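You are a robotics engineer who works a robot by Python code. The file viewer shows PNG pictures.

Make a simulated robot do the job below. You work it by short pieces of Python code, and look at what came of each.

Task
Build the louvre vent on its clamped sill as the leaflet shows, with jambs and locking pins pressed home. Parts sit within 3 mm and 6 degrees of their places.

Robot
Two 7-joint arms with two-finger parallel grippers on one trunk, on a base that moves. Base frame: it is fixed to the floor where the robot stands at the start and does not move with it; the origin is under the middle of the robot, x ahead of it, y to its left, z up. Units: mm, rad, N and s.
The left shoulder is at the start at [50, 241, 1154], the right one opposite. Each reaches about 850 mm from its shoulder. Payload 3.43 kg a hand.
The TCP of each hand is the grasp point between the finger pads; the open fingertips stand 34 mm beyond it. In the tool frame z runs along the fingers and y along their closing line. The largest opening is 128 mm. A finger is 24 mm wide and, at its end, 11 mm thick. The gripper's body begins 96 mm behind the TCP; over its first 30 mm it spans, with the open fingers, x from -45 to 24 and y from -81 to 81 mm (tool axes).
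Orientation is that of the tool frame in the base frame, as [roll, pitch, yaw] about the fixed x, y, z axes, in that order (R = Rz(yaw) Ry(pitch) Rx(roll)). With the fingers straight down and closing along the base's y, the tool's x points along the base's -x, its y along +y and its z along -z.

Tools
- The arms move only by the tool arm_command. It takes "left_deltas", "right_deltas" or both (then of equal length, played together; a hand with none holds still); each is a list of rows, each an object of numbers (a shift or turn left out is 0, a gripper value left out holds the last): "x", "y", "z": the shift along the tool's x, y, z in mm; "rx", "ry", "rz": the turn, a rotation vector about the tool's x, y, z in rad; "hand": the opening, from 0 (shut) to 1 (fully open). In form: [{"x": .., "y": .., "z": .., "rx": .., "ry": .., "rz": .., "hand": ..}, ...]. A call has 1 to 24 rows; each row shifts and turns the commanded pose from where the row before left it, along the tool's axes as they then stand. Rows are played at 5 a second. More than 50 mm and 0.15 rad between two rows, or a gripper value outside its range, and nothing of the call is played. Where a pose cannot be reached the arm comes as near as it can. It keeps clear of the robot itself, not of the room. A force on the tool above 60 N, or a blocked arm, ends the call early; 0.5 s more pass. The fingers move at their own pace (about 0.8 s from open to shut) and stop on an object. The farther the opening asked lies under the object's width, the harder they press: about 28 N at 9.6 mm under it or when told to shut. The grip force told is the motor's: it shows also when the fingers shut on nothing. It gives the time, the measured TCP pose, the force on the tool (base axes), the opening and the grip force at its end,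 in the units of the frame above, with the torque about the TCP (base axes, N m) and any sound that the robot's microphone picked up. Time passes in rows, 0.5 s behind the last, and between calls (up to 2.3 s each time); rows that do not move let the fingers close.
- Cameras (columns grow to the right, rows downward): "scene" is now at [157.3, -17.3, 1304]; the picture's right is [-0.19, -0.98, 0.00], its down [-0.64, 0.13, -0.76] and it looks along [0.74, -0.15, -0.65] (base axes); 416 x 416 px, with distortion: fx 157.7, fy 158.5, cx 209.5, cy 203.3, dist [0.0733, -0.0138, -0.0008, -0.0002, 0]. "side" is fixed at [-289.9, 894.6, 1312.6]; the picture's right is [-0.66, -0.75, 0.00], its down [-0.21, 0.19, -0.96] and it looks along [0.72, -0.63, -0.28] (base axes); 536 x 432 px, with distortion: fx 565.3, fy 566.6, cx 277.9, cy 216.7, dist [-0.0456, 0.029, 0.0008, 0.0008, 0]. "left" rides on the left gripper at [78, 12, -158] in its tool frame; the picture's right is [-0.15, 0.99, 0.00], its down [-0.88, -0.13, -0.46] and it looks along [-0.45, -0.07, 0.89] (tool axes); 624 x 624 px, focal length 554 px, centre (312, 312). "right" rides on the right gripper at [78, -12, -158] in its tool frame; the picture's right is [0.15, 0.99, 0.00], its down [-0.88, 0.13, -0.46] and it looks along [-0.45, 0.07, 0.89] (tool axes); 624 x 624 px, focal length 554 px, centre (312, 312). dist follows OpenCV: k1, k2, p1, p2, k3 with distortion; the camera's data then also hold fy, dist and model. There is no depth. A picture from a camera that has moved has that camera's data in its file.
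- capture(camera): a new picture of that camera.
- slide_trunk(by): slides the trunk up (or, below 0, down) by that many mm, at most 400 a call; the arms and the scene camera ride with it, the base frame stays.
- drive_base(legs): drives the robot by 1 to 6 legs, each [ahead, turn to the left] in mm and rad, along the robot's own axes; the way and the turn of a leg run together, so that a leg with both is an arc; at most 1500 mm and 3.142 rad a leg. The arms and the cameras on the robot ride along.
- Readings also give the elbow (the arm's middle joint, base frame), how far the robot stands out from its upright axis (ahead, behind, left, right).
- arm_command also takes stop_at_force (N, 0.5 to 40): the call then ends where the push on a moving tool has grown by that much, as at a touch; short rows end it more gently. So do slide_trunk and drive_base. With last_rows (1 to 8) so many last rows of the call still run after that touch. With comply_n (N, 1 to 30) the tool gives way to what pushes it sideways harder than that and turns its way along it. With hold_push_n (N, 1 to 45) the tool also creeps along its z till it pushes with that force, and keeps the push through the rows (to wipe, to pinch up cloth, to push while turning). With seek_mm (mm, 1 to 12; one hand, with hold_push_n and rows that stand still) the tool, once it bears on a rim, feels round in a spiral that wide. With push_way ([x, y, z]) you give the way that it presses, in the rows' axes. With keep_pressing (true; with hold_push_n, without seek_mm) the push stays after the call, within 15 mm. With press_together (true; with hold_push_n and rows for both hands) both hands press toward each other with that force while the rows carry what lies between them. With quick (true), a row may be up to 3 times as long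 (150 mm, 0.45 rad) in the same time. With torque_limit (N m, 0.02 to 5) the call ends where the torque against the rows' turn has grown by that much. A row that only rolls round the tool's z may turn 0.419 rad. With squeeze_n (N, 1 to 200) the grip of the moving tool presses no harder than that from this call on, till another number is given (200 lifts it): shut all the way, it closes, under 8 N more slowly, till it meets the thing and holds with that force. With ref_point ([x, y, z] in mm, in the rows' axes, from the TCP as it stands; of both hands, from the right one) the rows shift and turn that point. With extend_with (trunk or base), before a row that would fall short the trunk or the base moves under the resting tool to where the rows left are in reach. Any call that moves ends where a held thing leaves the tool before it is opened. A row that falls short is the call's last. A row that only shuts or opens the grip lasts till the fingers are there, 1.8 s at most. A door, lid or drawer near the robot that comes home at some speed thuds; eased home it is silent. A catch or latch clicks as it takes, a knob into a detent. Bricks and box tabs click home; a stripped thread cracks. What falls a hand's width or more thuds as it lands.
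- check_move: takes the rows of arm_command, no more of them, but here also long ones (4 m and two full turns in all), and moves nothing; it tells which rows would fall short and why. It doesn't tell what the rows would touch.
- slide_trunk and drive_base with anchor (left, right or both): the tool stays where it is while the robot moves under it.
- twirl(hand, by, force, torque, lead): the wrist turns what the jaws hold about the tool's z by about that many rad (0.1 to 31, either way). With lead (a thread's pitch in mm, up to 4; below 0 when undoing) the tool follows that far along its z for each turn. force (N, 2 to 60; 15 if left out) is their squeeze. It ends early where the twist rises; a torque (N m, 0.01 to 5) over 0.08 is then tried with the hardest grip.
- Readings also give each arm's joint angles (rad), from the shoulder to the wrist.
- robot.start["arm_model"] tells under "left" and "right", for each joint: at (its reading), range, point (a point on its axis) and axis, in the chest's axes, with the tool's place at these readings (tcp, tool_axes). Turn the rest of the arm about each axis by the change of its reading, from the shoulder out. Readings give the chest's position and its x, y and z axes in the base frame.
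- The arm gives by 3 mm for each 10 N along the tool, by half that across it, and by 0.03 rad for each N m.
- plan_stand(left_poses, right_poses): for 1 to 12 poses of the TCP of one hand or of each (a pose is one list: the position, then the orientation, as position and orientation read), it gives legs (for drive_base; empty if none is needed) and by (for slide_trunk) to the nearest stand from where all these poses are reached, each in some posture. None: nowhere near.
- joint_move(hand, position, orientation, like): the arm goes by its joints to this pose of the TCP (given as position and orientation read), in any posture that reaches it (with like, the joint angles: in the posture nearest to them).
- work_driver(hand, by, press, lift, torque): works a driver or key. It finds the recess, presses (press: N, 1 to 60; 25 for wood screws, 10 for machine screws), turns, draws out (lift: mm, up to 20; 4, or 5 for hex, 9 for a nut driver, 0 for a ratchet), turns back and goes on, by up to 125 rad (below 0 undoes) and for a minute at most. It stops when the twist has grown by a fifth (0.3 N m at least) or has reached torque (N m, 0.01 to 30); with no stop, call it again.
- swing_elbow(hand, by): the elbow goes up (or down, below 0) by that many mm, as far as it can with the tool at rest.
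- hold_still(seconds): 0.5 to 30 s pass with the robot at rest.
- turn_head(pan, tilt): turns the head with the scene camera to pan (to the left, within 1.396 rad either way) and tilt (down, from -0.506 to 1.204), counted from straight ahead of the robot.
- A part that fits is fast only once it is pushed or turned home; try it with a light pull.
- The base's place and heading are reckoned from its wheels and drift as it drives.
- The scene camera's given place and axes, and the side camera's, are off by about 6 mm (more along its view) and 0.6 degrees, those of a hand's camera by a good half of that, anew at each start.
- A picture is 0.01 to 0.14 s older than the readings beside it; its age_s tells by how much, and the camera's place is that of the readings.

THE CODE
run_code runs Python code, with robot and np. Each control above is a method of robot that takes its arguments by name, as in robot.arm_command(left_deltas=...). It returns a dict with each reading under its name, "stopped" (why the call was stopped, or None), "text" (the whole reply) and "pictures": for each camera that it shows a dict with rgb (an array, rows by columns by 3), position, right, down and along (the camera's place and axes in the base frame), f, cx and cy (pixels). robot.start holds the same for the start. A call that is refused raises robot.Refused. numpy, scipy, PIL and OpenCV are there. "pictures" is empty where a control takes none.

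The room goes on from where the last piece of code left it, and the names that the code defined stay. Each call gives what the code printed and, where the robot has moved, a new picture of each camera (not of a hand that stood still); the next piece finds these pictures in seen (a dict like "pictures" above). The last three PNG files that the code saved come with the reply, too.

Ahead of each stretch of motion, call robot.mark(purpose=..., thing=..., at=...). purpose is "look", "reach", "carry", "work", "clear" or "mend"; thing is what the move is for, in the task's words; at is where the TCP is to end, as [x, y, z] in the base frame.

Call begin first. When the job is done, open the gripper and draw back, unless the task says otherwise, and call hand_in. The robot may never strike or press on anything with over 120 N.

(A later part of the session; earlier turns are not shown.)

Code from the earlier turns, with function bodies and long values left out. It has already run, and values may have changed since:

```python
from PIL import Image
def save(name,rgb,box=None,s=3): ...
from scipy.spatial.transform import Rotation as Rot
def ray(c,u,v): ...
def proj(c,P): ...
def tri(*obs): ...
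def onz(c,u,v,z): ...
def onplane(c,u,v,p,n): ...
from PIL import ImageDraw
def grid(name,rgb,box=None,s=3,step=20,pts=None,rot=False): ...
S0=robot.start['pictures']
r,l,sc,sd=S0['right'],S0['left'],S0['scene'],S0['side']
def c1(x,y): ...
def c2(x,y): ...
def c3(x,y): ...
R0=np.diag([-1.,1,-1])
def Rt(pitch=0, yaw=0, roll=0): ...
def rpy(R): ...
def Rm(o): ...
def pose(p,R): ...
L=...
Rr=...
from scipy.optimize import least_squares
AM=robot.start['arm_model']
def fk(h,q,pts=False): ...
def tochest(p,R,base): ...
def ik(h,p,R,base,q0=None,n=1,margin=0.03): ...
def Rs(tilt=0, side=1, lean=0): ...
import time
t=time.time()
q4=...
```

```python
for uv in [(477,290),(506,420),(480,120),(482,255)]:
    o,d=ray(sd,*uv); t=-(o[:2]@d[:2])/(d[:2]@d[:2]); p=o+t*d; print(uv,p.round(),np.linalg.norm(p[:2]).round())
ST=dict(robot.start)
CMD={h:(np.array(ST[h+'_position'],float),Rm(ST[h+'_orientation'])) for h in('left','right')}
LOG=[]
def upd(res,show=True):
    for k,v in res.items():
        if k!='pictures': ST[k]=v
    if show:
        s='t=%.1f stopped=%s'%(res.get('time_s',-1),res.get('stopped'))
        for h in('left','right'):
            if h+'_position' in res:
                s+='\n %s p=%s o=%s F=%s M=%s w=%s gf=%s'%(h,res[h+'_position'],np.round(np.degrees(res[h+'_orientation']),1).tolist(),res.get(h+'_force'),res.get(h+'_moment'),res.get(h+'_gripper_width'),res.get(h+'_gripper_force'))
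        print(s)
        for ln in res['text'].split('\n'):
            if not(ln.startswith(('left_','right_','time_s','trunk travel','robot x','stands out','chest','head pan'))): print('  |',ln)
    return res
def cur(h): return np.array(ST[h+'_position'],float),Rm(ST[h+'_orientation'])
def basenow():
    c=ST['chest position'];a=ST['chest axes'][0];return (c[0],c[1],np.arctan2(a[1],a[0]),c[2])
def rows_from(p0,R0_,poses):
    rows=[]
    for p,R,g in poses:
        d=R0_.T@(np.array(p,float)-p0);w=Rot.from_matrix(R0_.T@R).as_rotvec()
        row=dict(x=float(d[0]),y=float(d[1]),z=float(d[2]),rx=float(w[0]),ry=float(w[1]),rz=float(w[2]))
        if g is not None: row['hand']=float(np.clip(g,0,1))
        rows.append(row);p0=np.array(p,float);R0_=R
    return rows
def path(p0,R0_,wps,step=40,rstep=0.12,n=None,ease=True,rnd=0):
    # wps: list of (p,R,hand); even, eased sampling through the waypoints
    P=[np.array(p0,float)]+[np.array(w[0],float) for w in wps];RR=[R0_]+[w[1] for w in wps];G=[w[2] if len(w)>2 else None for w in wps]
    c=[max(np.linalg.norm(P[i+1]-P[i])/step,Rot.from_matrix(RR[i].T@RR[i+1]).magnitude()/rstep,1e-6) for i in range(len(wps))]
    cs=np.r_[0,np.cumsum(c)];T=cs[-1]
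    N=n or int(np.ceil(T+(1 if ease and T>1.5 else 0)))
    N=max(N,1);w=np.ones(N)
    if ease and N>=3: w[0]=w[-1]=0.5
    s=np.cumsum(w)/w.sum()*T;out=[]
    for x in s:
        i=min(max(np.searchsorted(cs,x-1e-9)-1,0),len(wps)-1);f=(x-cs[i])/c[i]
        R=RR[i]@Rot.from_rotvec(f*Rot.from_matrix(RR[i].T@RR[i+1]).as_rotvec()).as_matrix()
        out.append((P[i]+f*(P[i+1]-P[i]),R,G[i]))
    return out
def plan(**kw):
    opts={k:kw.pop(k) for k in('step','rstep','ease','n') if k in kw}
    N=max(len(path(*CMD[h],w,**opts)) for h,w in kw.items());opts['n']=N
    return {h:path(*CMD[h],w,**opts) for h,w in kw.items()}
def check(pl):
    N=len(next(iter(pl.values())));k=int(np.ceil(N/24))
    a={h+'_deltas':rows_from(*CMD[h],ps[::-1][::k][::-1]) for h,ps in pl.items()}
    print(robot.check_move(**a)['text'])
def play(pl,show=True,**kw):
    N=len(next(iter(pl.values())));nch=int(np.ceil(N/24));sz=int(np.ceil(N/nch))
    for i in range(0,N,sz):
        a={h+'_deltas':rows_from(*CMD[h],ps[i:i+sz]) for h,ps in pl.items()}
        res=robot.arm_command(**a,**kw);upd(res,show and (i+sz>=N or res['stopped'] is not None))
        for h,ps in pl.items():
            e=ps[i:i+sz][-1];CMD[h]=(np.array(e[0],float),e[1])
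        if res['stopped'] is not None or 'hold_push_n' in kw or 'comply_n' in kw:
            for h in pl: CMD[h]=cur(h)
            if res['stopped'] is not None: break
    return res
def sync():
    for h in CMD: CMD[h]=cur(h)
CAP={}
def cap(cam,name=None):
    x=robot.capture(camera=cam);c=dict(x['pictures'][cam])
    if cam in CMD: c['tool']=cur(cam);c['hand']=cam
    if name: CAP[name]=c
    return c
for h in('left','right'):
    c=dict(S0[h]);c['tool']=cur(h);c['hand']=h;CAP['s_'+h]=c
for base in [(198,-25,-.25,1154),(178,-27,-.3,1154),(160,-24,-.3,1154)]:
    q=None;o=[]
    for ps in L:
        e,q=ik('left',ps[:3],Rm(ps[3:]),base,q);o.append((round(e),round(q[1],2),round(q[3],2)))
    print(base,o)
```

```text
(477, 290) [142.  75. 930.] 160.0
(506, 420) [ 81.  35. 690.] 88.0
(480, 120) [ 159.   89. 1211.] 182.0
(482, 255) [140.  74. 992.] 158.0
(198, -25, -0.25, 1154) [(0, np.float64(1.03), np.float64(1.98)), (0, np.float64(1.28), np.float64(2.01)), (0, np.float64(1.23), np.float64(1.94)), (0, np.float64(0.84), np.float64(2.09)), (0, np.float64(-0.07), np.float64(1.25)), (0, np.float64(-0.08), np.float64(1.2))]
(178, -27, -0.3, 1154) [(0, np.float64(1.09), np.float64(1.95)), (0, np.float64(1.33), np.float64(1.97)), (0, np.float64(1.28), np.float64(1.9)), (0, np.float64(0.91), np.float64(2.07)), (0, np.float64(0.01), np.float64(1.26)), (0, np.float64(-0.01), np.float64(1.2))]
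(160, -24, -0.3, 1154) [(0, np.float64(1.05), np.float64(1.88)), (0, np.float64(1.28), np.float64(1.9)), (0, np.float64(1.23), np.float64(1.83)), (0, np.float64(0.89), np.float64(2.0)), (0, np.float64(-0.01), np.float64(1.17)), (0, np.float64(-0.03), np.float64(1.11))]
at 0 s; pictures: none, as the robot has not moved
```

```python
# nominal hand-eye from the start data
HE={}
for h in('left','right'):
    p,R=CAP['s_'+h]['tool'];c=CAP['s_'+h]
    HE[h]=(R.T@(c['position']-p),R.T@np.stack([c['right'],c['down'],c['along']],1));print(h,HE[h][0].round(1),HE[h][1].round(4).T)
def vcam(h,p,R):
    t,Q=HE[h];M=R@Q
    return dict(position=np.array(p)+R@t,right=M[:,0],down=M[:,1],along=M[:,2],f=554.3,cx=312.,cy=312.)
LF=np.array([[898,274,1022],[1006,-133,1022],[864,-166,767],[777,231,763]],float)
def preview(name,h,poses,polys):
    ims=[]
    for p,R in poses:
        im=Image.fromarray(S0[h]['rgb']).point(lambda v:v*0.6);d=ImageDraw.Draw(im);c=vcam(h,p,R)
        for P in polys:
            uv=proj(c,P);d.line([tuple(x) for x in uv]+[tuple(uv[0])],fill=(0,255,0),width=2)
        ims.append(np.array(im))
    Image.fromarray(np.hstack(ims)).save(name)
def boxp(x0,x1,y0,y1,z): return np.array([[x0,y0,z],[x1,y0,z],[x1,y1,z],[x0,y1,z]],float)
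JT=[boxp(630,690,120,142,1020),boxp(630,690,205,227,1020)]
ps=[([670,0,1110],Rt(32,10)),([680,20,1100],Rt(30,10)),([660,10,1120],Rt(27,10))]
preview('a.png','left',ps,[LF]+JT)
for p,R in ps: print(ik('left',p,R,(160,-24,-.3,1154)))
```

```text
left [  78.1   11.9 -159.6] [[-0.1465  0.9892 -0.0012]
 [-0.8811 -0.131  -0.4544]
 [-0.4497 -0.0655  0.8908]]
right [  78.4  -11.2 -157.7] [[ 0.1468  0.9891 -0.0016]
 [-0.8802  0.1299 -0.4565]
 [-0.4514  0.0684  0.8897]]
(np.float64(0.0004698664670842957), array([ 1.94455242,  0.61081261, -1.47626509,  1.94688955, -1.72679638,
        1.86438294, -1.41313009]))
(np.float64(0.00045427421880517803), array([ 1.91739351,  0.68294245, -1.47344473,  1.95240731, -1.72865254,
        1.84215541, -1.4722171 ]))
(np.float64(0.00039715392214137896), array([ 1.96575422,  0.64140429, -1.44528189,  1.91702497, -1.62089607,
        1.87952391, -1.45072448]))
at 0 s; pictures: a.png
```

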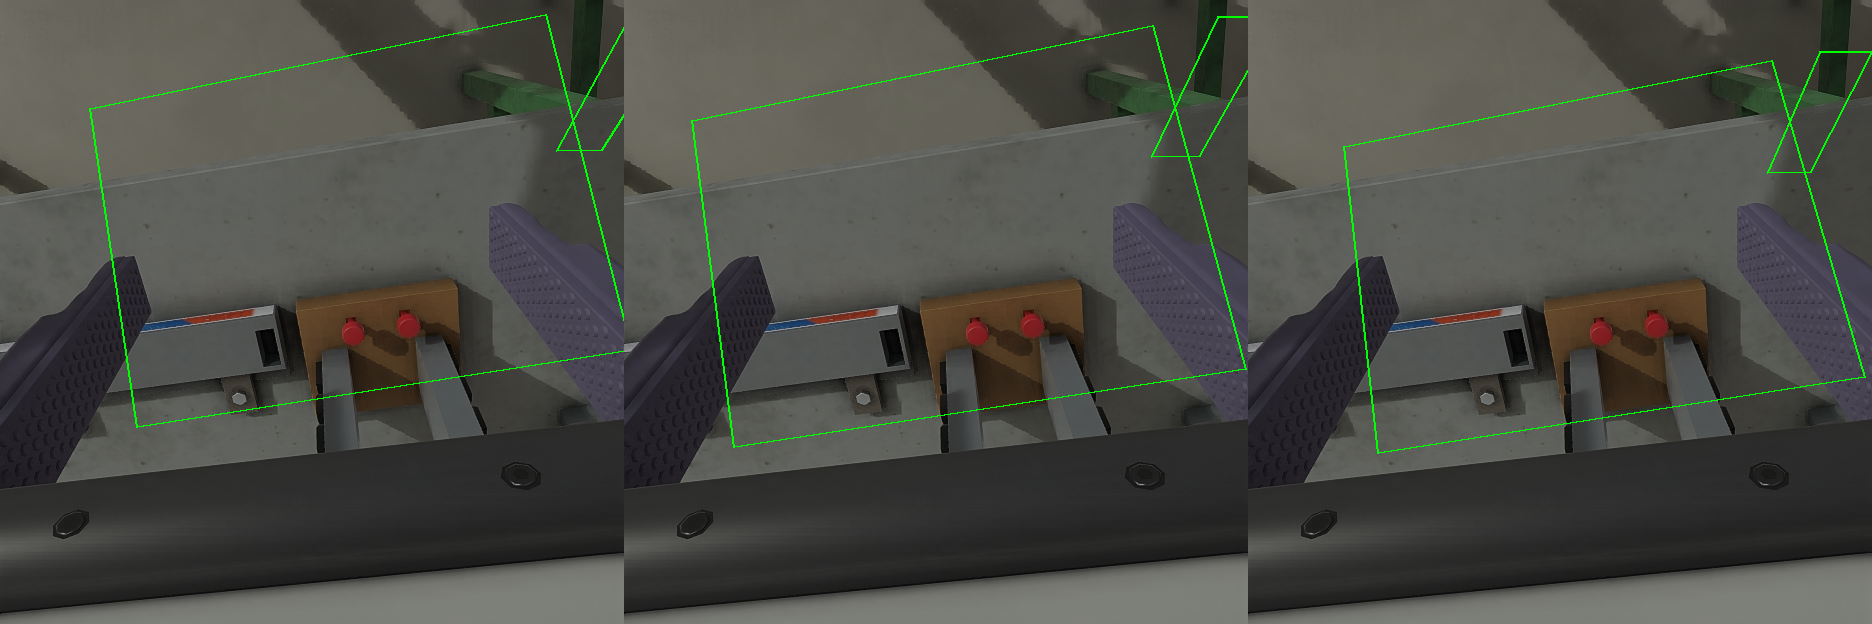

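```python
robot.mark(purpose='reach',thing='jambs',at=[600,-27,1085])
upd(robot.drive_base(legs=[[162,-0.3]]));sync();print(basenow(),ST['robot x, y, heading'])
cap('left','l1');cap('right','r1');cap('scene','sc1');cap('side','sd1')
```

```text
t=1.8 stopped=None
 left p=[596.1, -24.9, 1085.5] o=[-179.9, 0.1, 163.1] F=[0.5, -0.4, -0.5] M=[0.03, 0.02, -0.01] w=128.2 gf=0.0
 right p=[385.6, -316.9, 1135.1] o=[-180.0, 0.1, 163.0] F=[0.0, 0.3, -1.0] M=[-0.01, -0.03, -0.03] w=127.9 gf=0.2
(155.5, -23.9, np.float64(-0.296102176946896), 1153.1) [156.6, -22.9, -0.298]
at 2 s; pictures: scene, right, left, side
```

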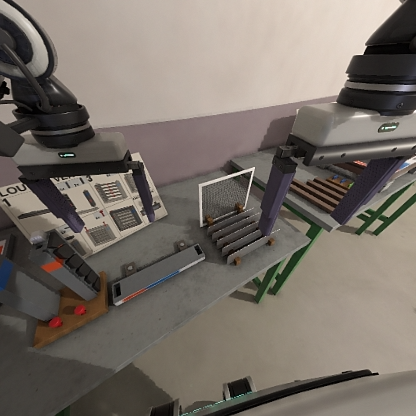

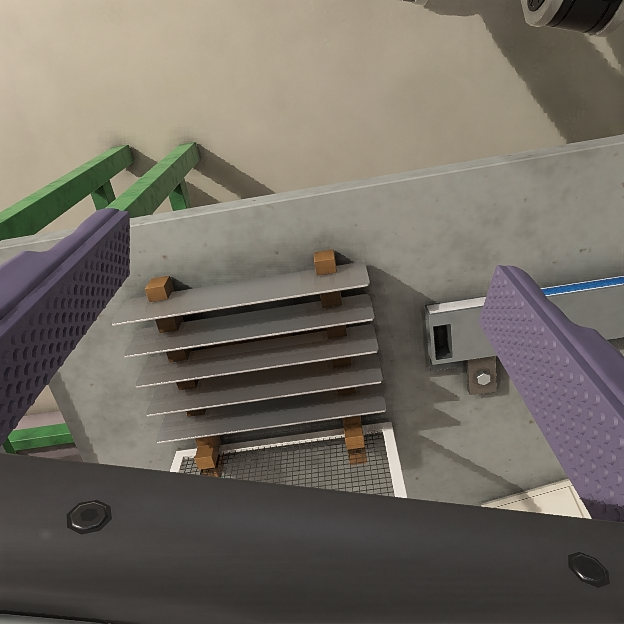

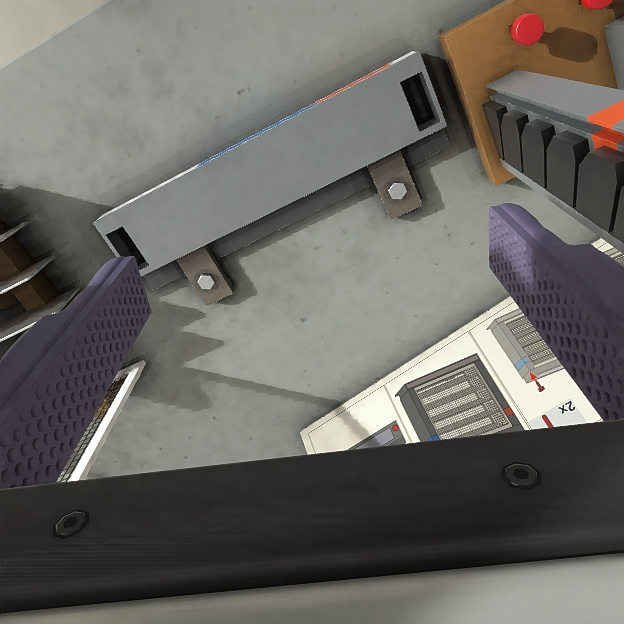

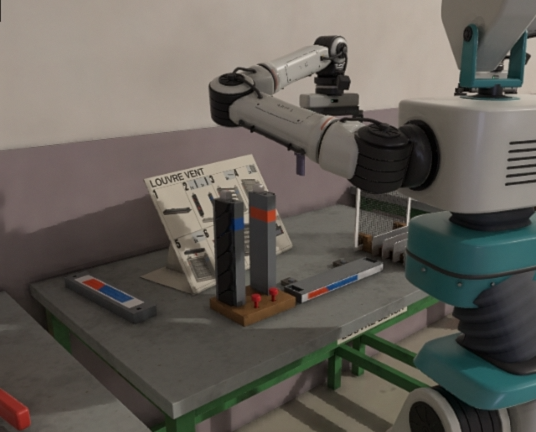

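```python
pl=plan(left=[([670,0,1110],Rt(32,12),None)]);check(pl)
robot.mark(purpose='look',thing='leaflet',at=[670,0,1110])
play(pl);c=cap('left','leaf')
im=Image.fromarray(c['rgb']).rotate(180);im.resize((1500,1500),Image.LANCZOS).save('a.png')
```

```text
every row is in reach
t=4.0 stopped=None
 left p=[671.7, -0.3, 1109.4] o=[179.9, 32.1, -167.8] F=[-0.1, 0.3, 0.1] M=[-0.02, 0.0, 0.0] w=128.2 gf=0.1
 right p=[386.1, -316.9, 1135.2] o=[-180.0, 0.1, 163.0] F=[-0.5, 0.4, 0.8] M=[0.03, -0.01, 0.02] w=127.9 gf=0.1
  | left joints allow a turn about the tool's z of: [1.571, -4.363]
at 4 s; pictures: scene, left, side, a.png
```

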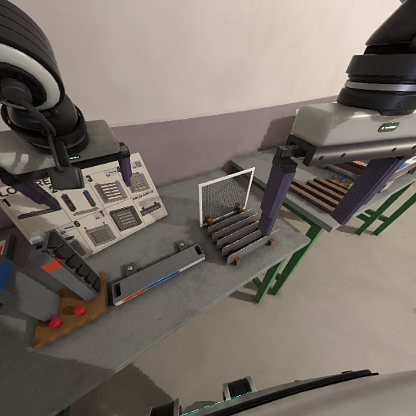

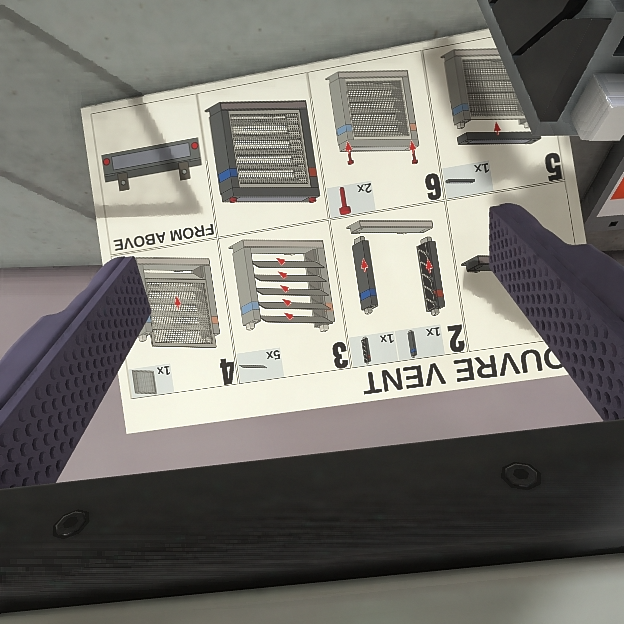

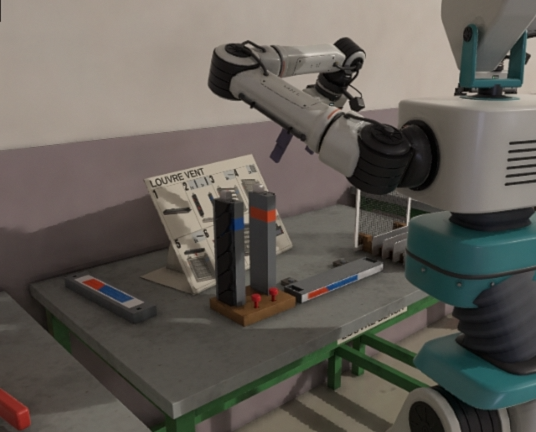

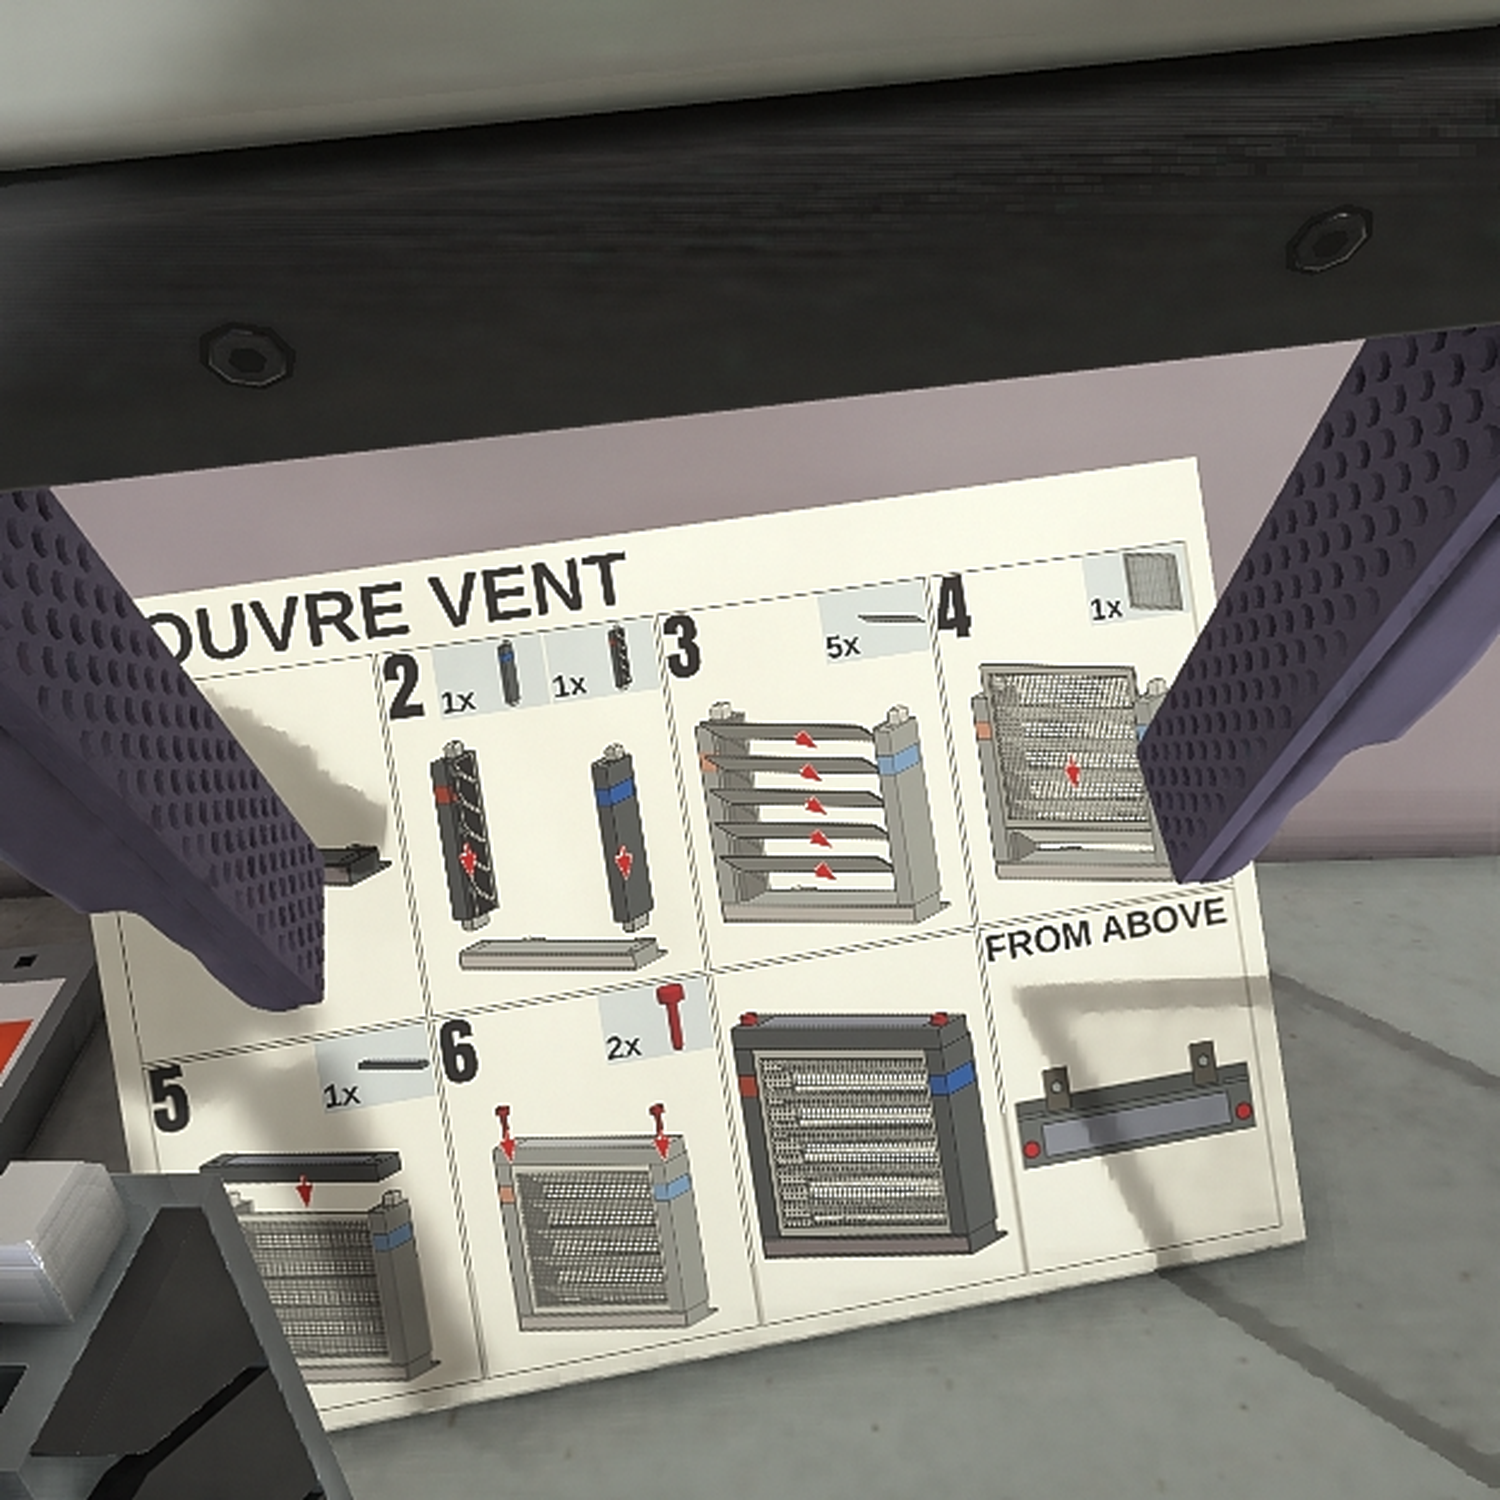

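```python
def avg(cam,name=None,n=4):
    cs=[cap(cam) for i in range(n)];c=dict(cs[0]);c['rgb']=np.mean([x['rgb'].astype(float) for x in cs],0).round().astype(np.uint8)
    for k in('position','right','down','along'): c[k]=np.mean([x[k] for x in cs],0)
    if name: CAP[name]=c
    return c
c=avg('left','leaf')
im=Image.fromarray(c['rgb']).rotate(180)
im.crop((160,230,510,420)).resize((1750,950),Image.LANCZOS).save('a.png')
im.crop((60,380,550,600)).resize((1960,880),Image.LANCZOS).save('b.png')
g=(255*(CAP['l1']['rgb']/255.)**0.6).astype(np.uint8)
grid('c.png',g,(420,0,624,260),5)
```

```text
at 4 s; pictures: a.png, b.png, c.png
```

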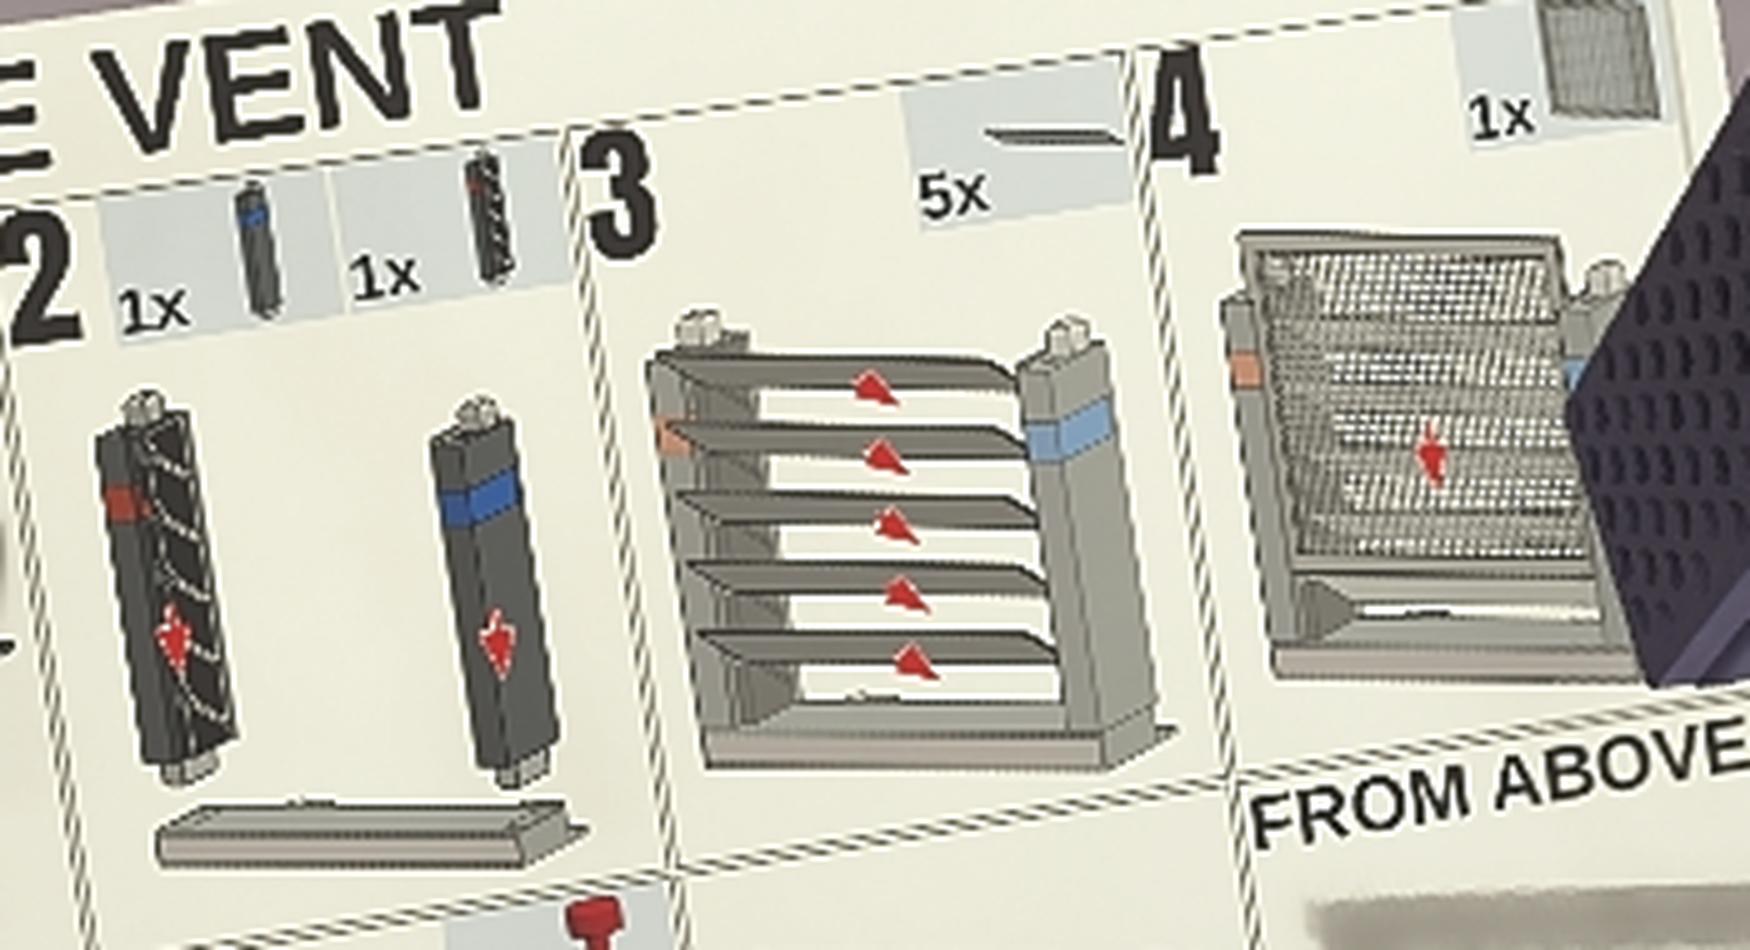

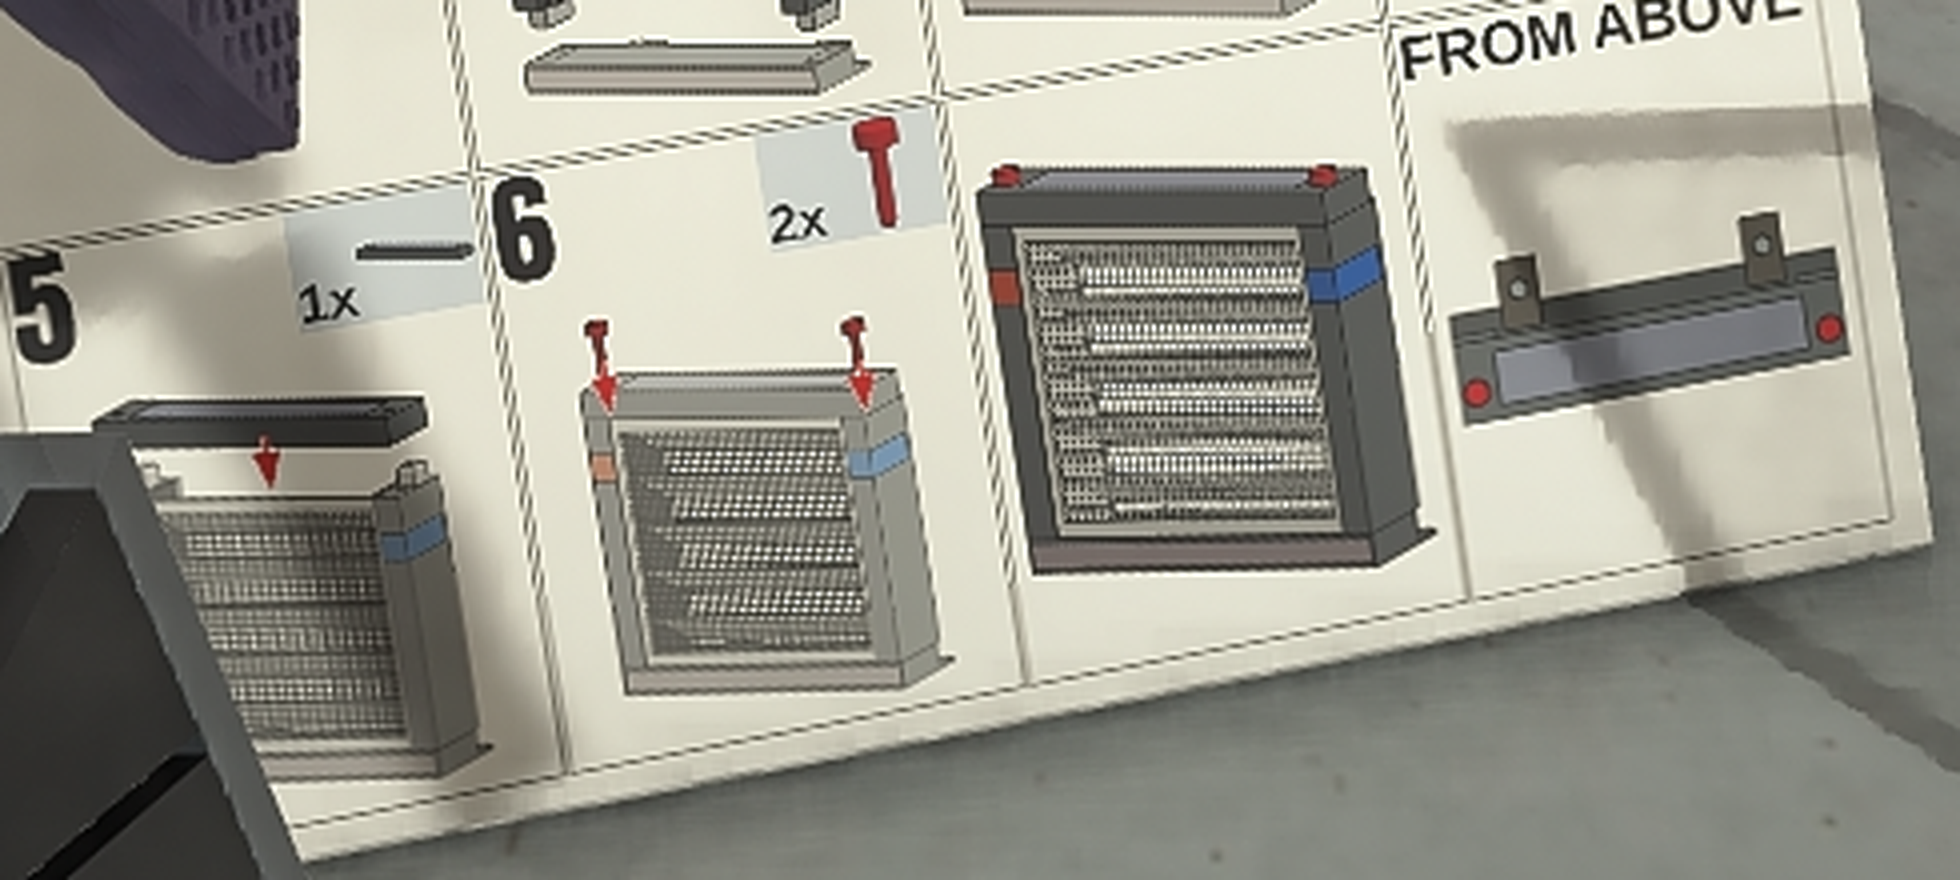

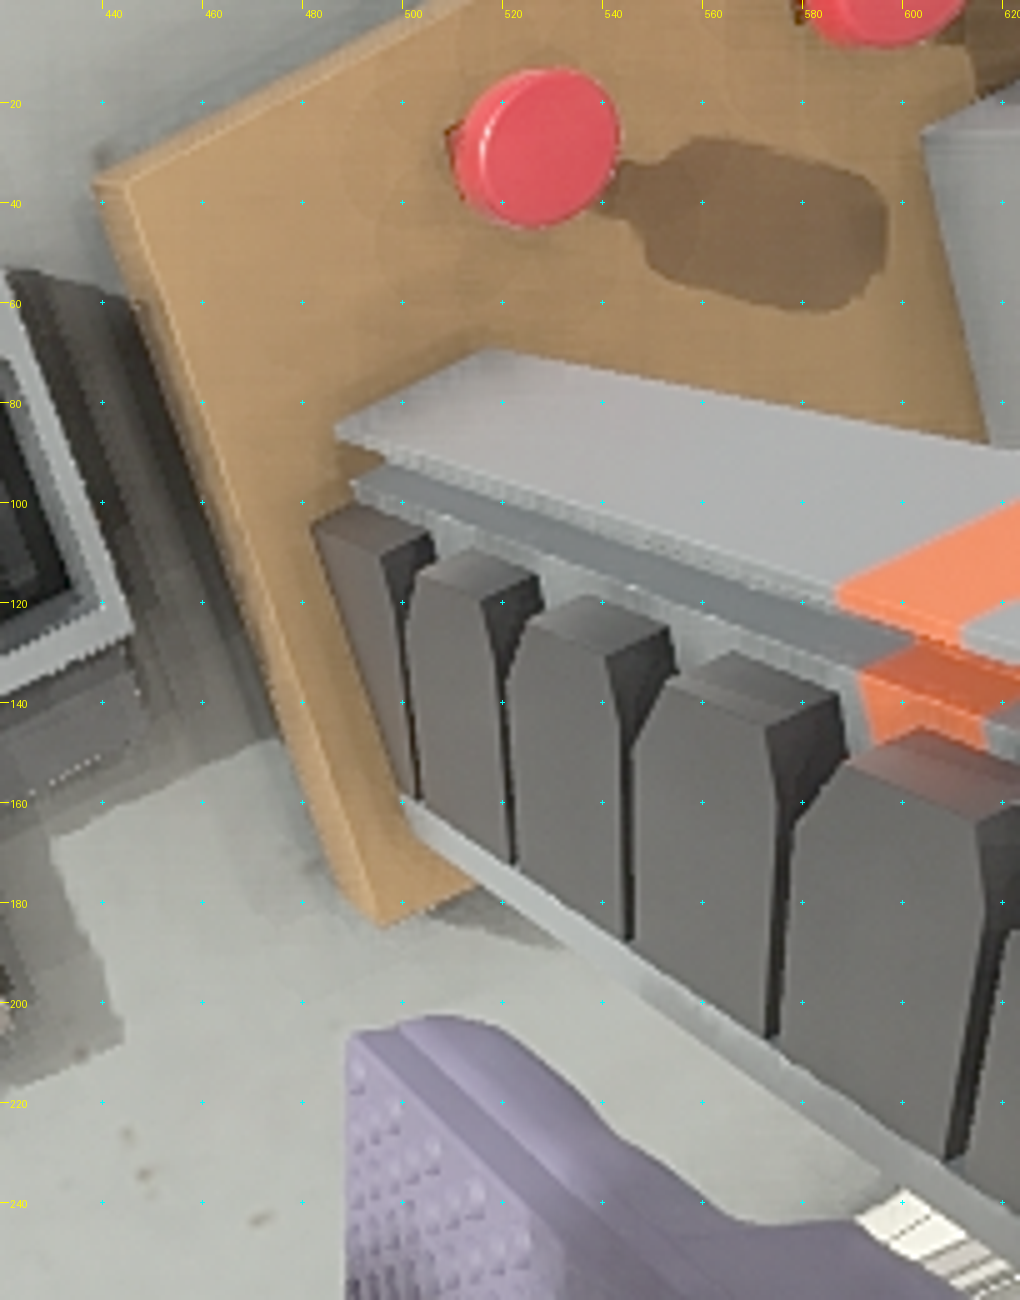

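```python
grid('a.png',CAP['l1']['rgb'],(80,30,460,320),4)
grid('b.png',CAP['r1']['rgb'],(100,230,520,500),4)
g=(255*(CAP['leaf']['rgb']/255.)**0.7).astype(np.uint8)
grid('c.png',g,(460,0,624,240),5)
```

```text
at 4 s; pictures: a.png, b.png, c.png
```

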